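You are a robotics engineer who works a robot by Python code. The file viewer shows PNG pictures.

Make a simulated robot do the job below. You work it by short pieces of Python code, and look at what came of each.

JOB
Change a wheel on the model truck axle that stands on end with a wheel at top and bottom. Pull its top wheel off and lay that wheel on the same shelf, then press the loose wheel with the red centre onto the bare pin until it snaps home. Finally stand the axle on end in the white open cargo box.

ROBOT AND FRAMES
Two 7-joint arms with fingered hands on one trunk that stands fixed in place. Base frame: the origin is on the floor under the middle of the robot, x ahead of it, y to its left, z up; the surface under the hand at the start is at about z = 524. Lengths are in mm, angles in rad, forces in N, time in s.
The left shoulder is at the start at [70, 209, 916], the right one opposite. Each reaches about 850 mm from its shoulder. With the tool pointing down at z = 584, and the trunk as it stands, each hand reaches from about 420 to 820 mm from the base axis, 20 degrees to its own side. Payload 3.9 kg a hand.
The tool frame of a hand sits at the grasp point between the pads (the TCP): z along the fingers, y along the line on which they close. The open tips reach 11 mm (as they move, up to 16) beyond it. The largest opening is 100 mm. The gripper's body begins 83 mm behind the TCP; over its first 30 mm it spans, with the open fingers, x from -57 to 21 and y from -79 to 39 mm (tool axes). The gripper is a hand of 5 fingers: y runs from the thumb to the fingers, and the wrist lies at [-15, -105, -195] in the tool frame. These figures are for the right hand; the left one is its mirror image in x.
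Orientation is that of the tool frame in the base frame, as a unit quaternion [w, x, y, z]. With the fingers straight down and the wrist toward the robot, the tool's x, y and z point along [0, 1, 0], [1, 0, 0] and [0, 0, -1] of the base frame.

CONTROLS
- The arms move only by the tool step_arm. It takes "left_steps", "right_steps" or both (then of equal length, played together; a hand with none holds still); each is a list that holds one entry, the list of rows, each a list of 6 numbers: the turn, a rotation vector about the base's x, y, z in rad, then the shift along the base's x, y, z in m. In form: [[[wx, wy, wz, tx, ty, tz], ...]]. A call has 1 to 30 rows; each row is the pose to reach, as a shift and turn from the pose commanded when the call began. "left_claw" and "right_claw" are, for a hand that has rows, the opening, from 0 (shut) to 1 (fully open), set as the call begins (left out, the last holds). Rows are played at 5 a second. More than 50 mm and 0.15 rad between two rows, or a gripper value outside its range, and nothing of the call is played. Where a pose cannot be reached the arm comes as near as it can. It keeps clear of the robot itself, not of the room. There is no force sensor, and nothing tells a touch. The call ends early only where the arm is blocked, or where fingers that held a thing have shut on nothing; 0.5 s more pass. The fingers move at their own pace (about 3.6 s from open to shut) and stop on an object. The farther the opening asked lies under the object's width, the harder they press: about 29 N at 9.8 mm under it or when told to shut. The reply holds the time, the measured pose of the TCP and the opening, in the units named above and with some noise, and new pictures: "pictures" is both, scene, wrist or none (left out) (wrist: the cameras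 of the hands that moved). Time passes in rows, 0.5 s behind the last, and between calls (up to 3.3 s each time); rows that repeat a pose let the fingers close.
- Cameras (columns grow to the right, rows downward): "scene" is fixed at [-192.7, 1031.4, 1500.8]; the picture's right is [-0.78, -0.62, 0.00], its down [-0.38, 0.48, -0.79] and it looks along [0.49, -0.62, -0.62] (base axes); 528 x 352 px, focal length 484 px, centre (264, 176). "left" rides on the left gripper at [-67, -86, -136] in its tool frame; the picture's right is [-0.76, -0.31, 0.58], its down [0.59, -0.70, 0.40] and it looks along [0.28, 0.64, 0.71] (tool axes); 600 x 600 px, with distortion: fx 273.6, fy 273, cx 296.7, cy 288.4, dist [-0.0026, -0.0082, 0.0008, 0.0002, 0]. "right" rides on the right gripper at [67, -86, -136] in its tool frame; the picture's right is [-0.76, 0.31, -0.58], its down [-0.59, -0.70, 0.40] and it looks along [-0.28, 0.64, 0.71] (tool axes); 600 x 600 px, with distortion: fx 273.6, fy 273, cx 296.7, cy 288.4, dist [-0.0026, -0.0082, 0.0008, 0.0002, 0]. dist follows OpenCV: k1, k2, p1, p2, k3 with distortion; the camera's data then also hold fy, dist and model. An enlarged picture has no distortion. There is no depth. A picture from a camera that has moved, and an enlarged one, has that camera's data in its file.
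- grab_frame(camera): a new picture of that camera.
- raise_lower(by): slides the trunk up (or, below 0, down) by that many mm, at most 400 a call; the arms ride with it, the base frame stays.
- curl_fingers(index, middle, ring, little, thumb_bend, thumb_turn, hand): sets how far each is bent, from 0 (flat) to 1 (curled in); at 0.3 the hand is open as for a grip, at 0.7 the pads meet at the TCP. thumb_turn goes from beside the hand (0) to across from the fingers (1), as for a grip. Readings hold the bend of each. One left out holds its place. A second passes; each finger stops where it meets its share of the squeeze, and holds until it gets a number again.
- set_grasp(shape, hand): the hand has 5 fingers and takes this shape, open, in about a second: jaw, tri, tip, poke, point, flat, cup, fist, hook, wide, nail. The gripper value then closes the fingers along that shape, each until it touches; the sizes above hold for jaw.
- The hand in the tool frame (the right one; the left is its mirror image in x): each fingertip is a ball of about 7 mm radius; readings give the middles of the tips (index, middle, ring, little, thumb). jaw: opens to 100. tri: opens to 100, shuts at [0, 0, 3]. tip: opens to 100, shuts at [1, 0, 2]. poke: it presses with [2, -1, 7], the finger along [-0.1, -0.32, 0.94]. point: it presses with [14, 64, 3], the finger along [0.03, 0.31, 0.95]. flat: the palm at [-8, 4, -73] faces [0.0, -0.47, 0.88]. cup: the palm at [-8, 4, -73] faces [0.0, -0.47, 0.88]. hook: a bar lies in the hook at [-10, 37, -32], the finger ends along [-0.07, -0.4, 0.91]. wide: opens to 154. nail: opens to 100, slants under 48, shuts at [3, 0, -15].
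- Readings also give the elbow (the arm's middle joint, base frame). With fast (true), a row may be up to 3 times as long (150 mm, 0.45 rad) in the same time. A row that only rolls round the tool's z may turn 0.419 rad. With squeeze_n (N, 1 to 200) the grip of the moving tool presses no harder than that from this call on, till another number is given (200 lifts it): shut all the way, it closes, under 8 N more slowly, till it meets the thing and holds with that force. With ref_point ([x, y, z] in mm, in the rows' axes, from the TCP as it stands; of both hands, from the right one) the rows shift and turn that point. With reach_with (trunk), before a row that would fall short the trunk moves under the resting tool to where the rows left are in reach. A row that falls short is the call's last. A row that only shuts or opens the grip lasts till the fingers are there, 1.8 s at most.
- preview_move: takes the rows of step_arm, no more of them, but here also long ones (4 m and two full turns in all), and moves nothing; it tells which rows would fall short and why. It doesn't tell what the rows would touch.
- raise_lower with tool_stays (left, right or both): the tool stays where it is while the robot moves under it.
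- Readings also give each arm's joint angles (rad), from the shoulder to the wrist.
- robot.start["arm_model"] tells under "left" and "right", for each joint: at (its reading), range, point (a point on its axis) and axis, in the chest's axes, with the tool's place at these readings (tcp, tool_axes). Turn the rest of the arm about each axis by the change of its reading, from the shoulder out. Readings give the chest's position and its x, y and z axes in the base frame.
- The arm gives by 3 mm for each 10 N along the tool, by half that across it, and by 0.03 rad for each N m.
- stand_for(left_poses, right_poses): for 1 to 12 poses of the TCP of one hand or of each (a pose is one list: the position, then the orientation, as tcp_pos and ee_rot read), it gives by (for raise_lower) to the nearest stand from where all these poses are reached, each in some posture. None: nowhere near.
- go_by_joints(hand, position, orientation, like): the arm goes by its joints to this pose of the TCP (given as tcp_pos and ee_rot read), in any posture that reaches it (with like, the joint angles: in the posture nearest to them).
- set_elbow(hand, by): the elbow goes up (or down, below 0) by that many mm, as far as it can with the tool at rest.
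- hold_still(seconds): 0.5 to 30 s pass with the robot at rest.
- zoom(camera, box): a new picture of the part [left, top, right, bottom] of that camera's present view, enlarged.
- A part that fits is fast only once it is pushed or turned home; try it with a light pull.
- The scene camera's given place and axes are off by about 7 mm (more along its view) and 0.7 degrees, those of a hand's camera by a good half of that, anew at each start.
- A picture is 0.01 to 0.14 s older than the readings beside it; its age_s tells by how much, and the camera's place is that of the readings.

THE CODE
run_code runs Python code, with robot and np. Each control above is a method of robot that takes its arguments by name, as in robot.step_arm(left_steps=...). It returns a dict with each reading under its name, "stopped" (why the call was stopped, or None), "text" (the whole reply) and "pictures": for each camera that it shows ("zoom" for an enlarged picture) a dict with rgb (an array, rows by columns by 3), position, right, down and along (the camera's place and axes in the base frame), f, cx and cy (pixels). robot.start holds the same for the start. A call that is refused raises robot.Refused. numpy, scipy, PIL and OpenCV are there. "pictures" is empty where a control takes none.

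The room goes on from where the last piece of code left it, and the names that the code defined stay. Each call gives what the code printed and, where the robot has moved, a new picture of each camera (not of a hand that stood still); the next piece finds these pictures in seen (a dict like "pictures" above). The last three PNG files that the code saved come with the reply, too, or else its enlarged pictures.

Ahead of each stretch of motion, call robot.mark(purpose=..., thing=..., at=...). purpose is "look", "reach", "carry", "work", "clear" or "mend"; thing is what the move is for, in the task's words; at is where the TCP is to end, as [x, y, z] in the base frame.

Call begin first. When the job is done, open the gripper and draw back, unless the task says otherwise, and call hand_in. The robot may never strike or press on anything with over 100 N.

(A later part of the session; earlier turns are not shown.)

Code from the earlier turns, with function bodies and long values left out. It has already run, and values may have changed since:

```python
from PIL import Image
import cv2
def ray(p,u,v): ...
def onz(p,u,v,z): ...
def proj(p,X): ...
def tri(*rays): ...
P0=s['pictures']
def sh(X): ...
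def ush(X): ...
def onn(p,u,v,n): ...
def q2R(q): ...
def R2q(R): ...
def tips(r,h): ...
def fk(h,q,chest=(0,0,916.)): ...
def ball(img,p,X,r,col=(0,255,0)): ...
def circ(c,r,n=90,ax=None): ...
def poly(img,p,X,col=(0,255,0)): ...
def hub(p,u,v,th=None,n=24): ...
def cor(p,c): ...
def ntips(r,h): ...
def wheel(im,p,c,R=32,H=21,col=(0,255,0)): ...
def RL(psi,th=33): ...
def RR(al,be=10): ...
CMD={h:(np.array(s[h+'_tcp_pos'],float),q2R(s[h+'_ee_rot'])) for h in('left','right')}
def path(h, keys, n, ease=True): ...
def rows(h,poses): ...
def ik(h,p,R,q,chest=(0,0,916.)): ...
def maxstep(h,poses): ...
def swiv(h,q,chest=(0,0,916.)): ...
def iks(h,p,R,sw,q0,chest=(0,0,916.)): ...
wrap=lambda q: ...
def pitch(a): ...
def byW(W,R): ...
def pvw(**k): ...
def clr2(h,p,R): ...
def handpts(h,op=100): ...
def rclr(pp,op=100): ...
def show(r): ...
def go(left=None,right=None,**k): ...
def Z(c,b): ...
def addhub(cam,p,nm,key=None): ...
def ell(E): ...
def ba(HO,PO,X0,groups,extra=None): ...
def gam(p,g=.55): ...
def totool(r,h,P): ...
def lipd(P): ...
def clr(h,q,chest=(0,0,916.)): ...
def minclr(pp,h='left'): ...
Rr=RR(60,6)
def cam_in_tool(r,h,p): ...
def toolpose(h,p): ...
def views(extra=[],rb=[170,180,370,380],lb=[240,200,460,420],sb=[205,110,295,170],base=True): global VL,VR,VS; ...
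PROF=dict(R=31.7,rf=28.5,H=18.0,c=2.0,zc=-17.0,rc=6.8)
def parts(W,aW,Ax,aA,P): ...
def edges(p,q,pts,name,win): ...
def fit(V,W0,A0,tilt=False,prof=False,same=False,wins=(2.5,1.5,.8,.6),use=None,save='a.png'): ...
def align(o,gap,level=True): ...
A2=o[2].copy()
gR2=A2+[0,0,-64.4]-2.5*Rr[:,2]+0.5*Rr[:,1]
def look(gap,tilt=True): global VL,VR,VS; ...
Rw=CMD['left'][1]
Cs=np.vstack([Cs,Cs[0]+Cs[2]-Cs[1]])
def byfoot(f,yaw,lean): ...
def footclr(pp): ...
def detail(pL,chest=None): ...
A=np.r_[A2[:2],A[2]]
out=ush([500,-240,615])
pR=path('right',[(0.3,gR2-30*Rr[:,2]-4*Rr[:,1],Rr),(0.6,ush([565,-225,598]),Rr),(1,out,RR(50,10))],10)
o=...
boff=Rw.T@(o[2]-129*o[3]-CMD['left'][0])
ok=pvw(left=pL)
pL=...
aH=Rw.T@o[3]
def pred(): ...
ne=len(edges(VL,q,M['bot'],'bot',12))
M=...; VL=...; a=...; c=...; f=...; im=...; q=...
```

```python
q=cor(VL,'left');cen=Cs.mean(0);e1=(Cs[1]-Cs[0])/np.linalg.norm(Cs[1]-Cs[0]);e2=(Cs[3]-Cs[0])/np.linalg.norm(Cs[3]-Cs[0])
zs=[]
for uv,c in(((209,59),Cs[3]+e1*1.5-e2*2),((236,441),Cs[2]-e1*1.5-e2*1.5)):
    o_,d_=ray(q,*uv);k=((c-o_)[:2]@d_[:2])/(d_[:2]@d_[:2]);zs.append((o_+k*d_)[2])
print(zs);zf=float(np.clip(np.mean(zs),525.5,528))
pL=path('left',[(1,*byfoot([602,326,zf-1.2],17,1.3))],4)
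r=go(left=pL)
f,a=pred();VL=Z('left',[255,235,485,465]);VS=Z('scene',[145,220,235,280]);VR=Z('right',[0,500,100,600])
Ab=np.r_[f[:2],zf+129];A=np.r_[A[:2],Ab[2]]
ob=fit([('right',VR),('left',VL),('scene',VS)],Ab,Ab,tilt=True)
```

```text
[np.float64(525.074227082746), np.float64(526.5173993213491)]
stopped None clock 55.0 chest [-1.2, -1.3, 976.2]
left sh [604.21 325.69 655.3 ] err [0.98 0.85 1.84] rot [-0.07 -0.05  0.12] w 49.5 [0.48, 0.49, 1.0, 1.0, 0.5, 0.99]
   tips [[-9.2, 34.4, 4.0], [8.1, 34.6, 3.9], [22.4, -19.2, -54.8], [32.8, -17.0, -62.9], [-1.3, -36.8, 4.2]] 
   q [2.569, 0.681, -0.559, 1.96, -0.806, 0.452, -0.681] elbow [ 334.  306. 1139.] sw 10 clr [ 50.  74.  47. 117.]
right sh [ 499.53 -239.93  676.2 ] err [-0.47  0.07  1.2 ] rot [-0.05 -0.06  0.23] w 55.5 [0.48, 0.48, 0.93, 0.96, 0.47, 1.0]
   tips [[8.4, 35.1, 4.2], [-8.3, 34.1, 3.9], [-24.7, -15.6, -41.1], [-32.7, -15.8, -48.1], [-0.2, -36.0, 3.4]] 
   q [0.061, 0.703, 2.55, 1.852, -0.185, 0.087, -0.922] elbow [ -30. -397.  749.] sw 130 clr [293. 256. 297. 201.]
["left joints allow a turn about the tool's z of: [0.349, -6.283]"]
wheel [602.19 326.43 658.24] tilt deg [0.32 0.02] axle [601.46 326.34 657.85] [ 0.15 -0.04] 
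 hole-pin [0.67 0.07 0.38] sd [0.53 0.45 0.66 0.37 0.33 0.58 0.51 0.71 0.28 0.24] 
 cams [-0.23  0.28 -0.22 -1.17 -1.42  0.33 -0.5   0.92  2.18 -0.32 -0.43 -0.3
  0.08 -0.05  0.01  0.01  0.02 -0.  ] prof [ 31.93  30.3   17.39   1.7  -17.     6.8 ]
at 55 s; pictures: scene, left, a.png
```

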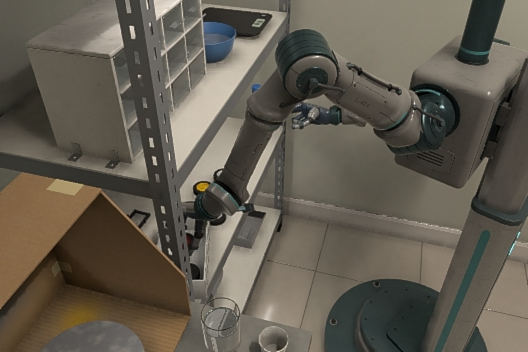

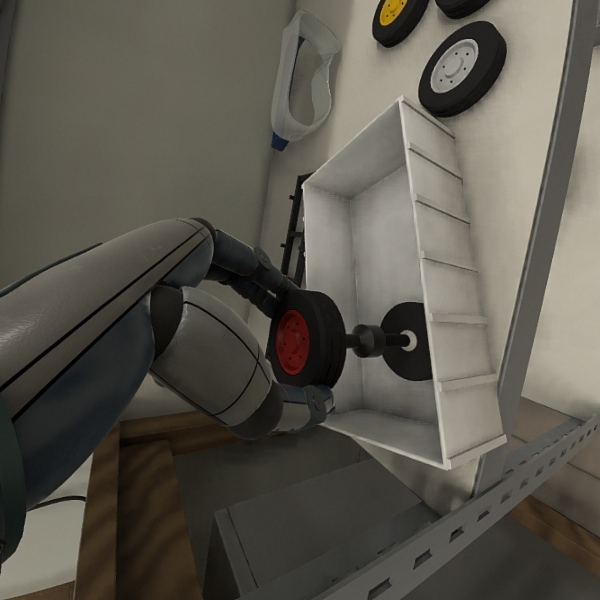

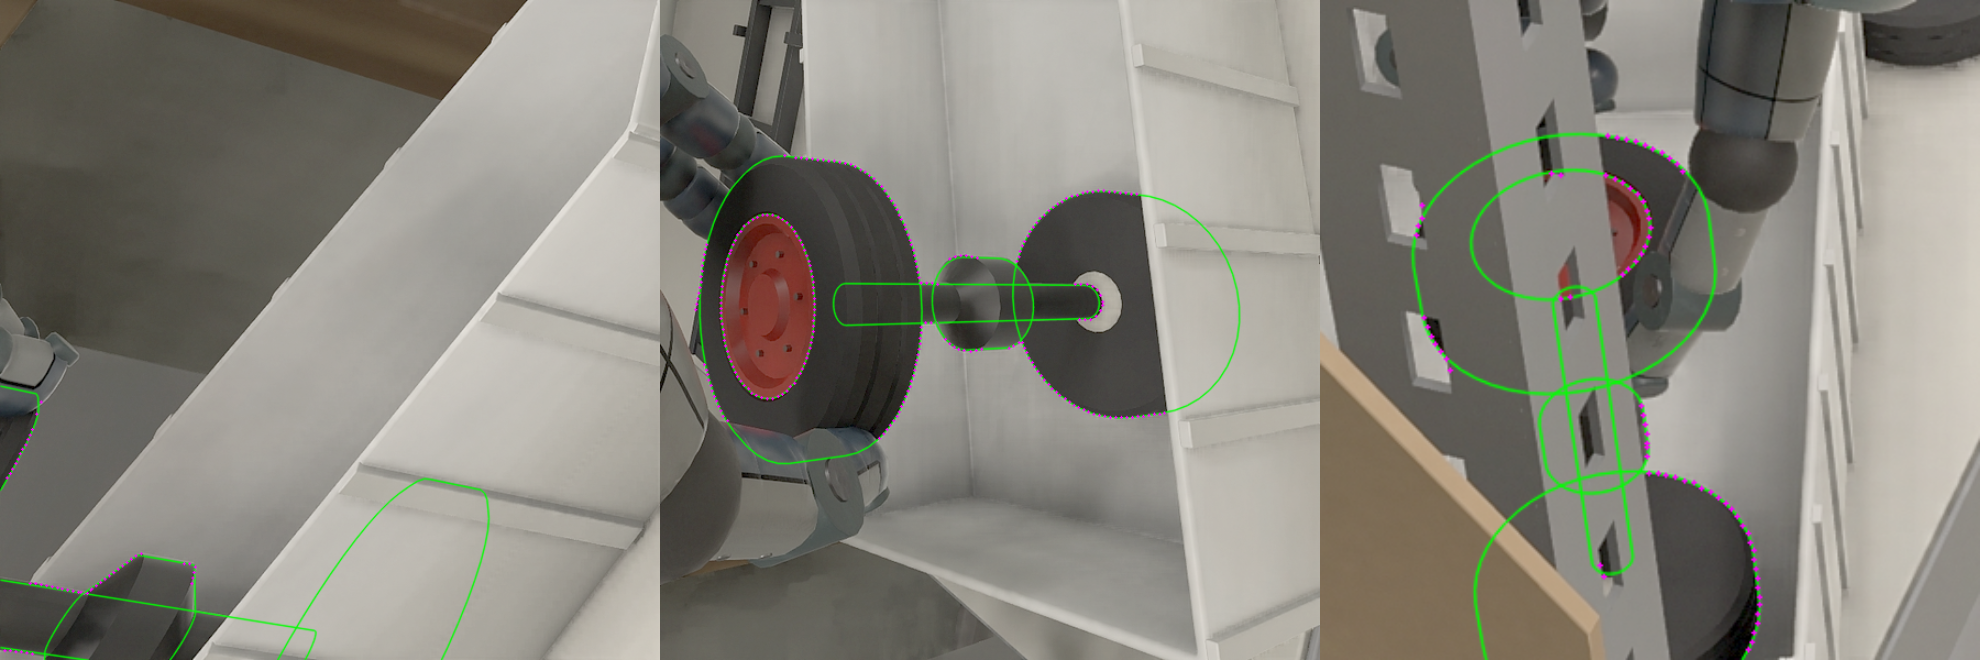

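```python
p,R=CMD['left'];end=ush([495,225,705])
pL=path('left',[(0.35,p+ush([-2,0,33]),R),(1,end,pitch(12)@R)],12)
ok=pvw(left=pL);print(ok,minclr(pL),maxstep('left',pL))
if ok==['every row is in reach'] and minclr(pL).min()>15:
    robot.mark(purpose='clear',thing='the axle',at=list(map(float,end)))
    r=go(left=[CMD['left']],left_claw=0.95)
    if r['left_gripper_width']>80: r=go(left=pL)
    FS=Z('scene',[140,80,320,320]);FR=Z('right',[0,360,300,600]);FL=Z('left',[230,330,500,600])
```

```text
['every row is in reach'] [18. 30. 31. 69.] (np.float64(26.430235870657917), 0.0333775572763873)
stopped None clock 56.5 chest [0.0, 0.1, 975.5]
left sh [603.15 326.3  651.  ] err [-0.08  1.46 -2.46] rot [-0.1   0.05  0.14] w 96.8 [0.32, 0.32, 0.94, 0.96, 0.31, 0.98]
   tips [[-7.6, 54.5, 0.9], [7.5, 55.4, 4.3], [24.1, -17.5, -41.5], [32.4, -17.2, -49.2], [-0.1, -55.7, 3.6]] 
   q [2.564, 0.688, -0.557, 1.958, -0.81, 0.454, -0.682] elbow [ 333.  305. 1139.] sw 10 clr [ 52.  77.  48. 120.]
right sh [ 500.04 -239.7   675.9 ] err [0.04 0.3  0.9 ] rot [-0.05 -0.06  0.23] w 55.5 [0.48, 0.48, 0.93, 0.96, 0.47, 1.0]
   tips [[8.4, 35.1, 4.2], [-8.3, 34.1, 3.9], [-24.7, -15.6, -41.1], [-32.7, -15.8, -48.1], [-0.2, -36.0, 3.4]] 
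   q [0.063, 0.703, 2.55, 1.854, -0.185, 0.087, -0.922] elbow [ -32. -394.  749.] sw 130 clr [291. 254. 295. 199.]
["left joints allow a turn about the tool's z of: [0.349, -6.283]"]
stopped None clock 59.5 chest [0.0, 0.4, 975.5]
left sh [493.8  224.81 703.3 ] err [-1.2  -0.19 -1.7 ] rot [-0.04  0.14  0.21] w 96.8 [0.32, 0.32, 0.94, 0.96, 0.31, 0.98]
   tips [[-7.6, 54.5, 0.9], [7.5, 55.4, 4.3], [24.1, -17.5, -41.5], [32.4, -17.2, -49.2], [-0.1, -55.7, 3.6]] 
   q [2.765, 0.253, -0.501, 2.396, -0.606, 0.304, -0.49] elbow [ 289.  206. 1225.] sw 2 clr [80. 69. 97. 73.]
right sh [ 500.05 -239.38  675.9 ] err [0.05 0.62 0.9 ] rot [-0.14  0.    0.34] w 55.5 [0.48, 0.48, 0.93, 0.96, 0.47, 1.0]
   tips [[8.4, 35.1, 4.2], [-8.3, 34.1, 3.9], [-24.7, -15.6, -41.1], [-32.7, -15.8, -48.1], [-0.2, -36.0, 3.4]] 
   q [0.061, 0.703, 2.55, 1.854, -0.185, 0.087, -0.922] elbow [ -32. -394.  749.] sw 130 clr [292. 255. 296. 200.]
["left joints allow a turn about the tool's z of: [0.349, -0.873]"]
at 60 s; pictures: scene, left, 177_zoom.png, 178_zoom.png, 179_zoom.png
```

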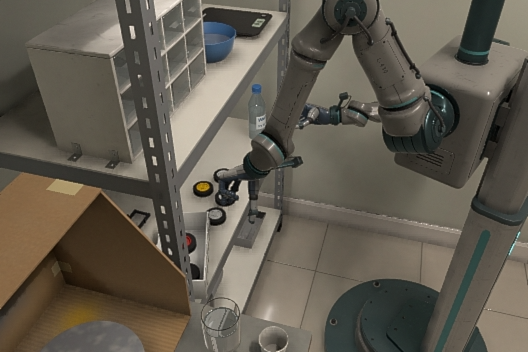

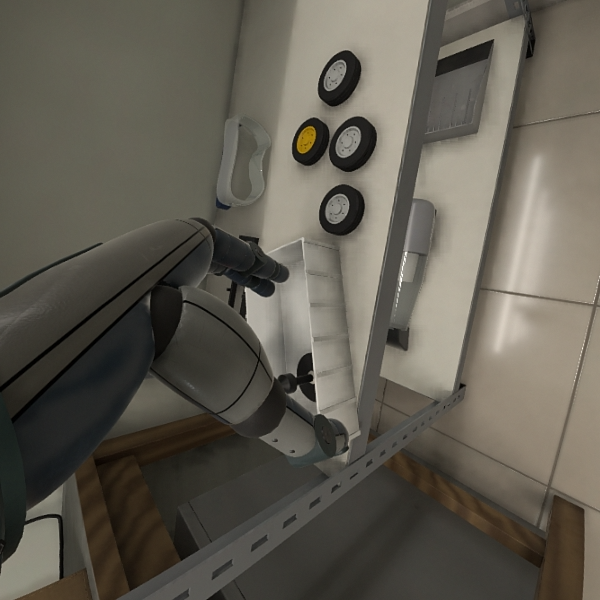

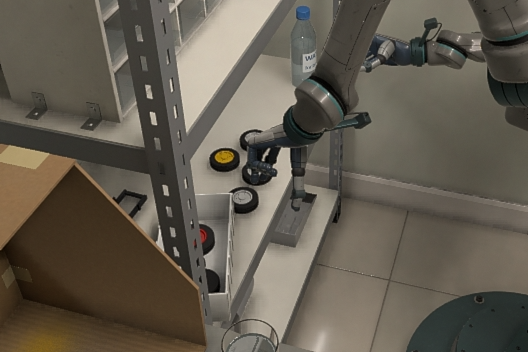

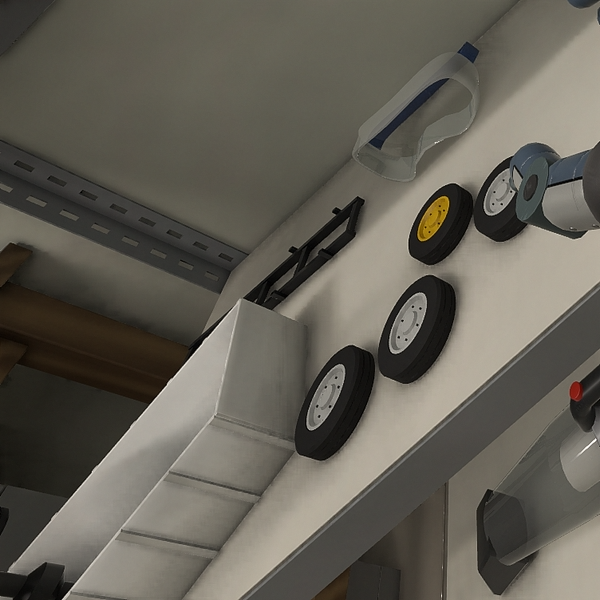

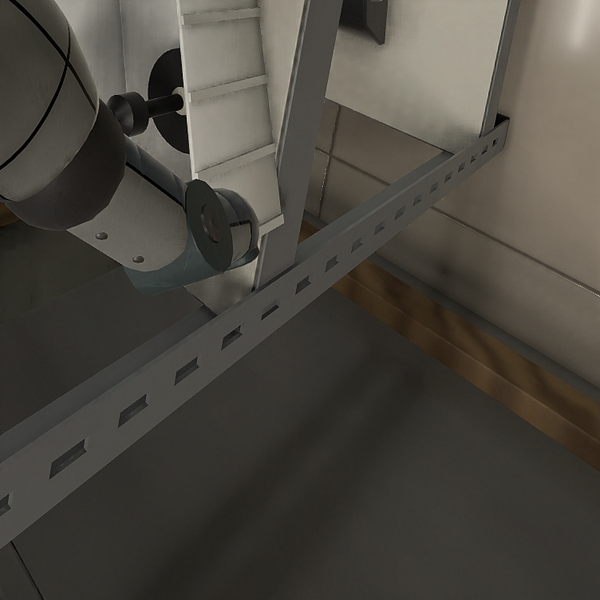

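```python
VL=Z('left',[245,330,345,430]);VS=Z('scene',[145,222,235,282]);VR=Z('right',[0,500,100,600])
of=fit([('right',VR),('left',VL),('scene',VS)],ob[0],ob[2],tilt=True)
p=robot.grab_frame(camera='scene')['pictures']['scene']
Image.fromarray(np.hstack([P0['scene']['rgb'],p['rgb']])).resize((1584,528)).save('b.png')
```

```text
wheel [602.03 324.89 656.2 ] tilt deg [-0.13 -0.16] axle [600.15 324.37 656.63] [-0.71 -0.59] 
 hole-pin [ 1.7   0.38 -0.43] sd [0.62 0.52 0.81 0.71 0.92 0.64 0.54 0.88 0.27 0.28] 
 cams [-0.25 -0.21 -0.12  0.81 -1.25  0.81  0.34  0.81  1.12 -1.53  0.13  0.43
  0.03 -0.04  0.    0.01  0.01 -0.  ] prof [ 31.93  30.3   17.39   1.7  -17.     6.8 ]
at 60 s; pictures: a.png, b.png
```

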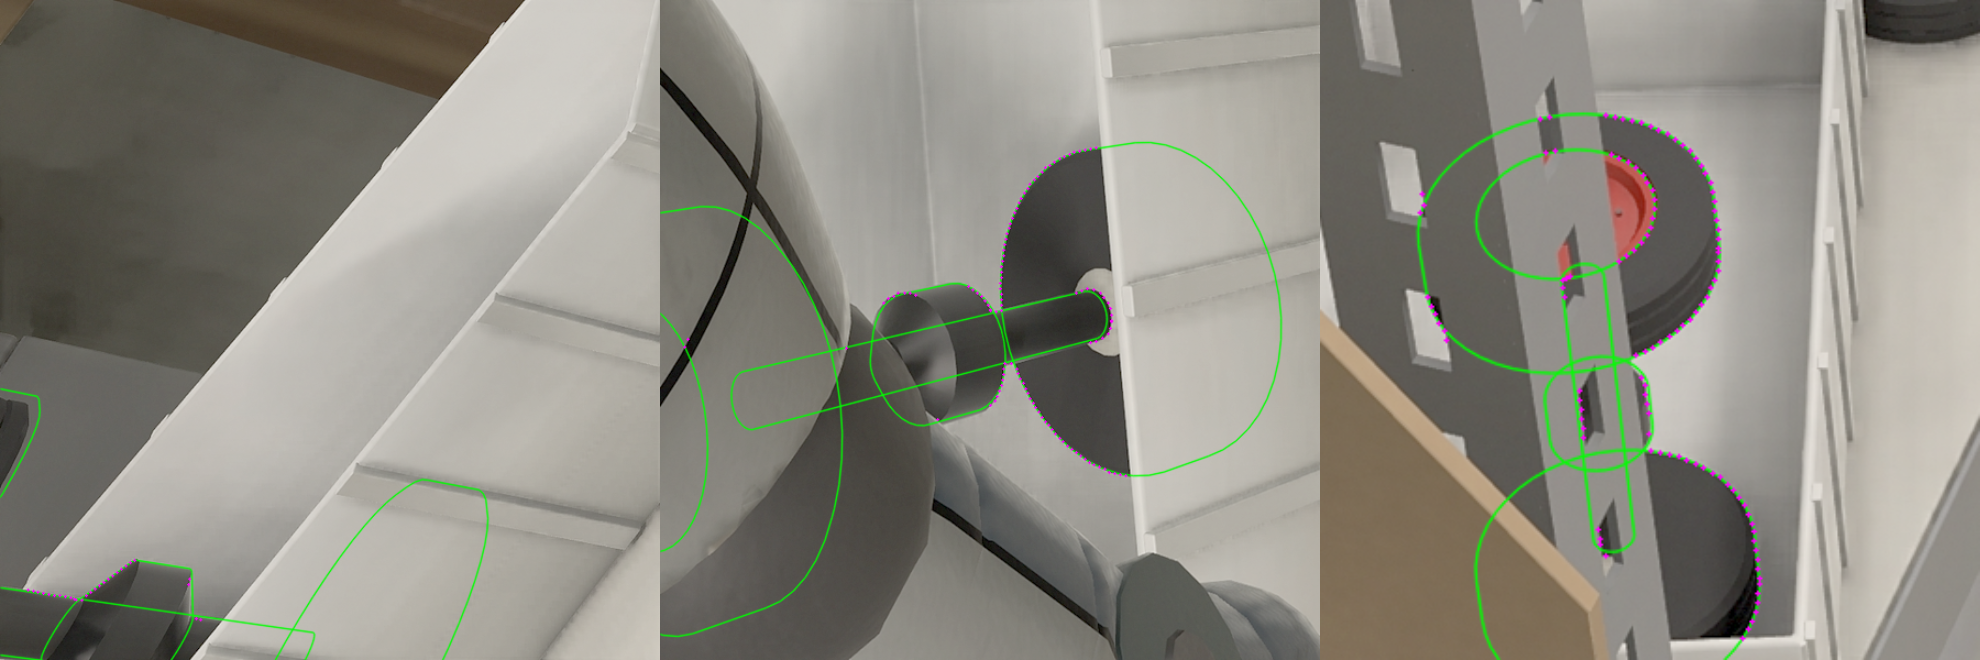

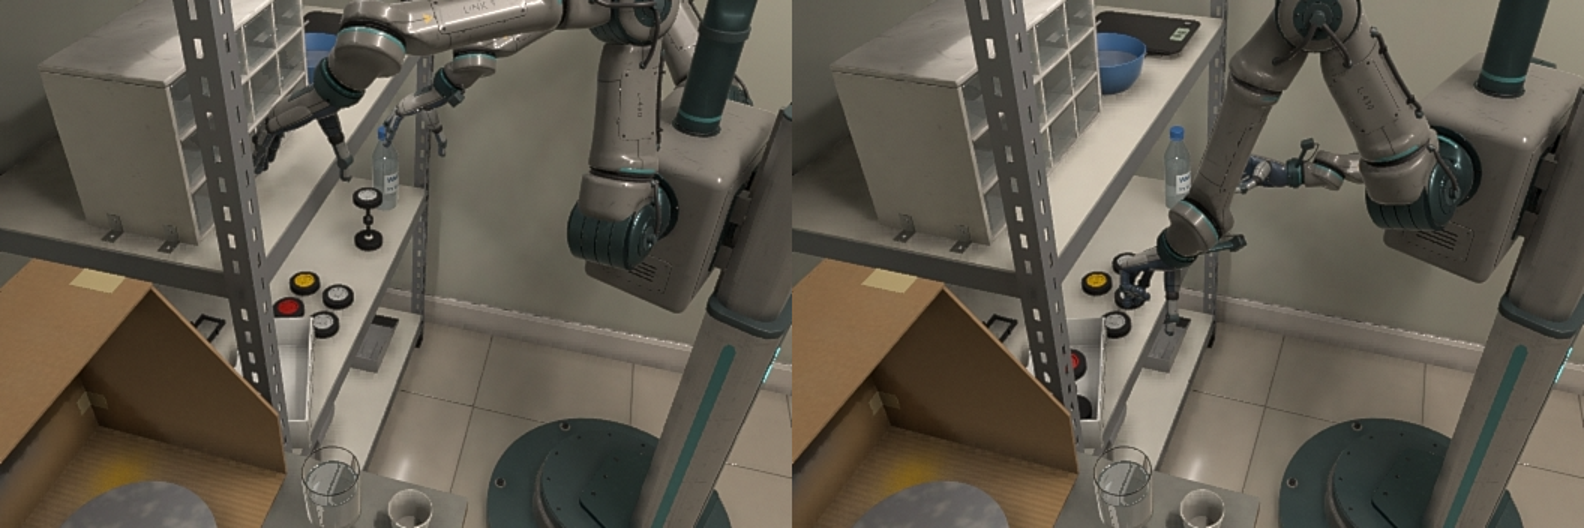

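Request:
hand_in()

```text
Handed in.
```

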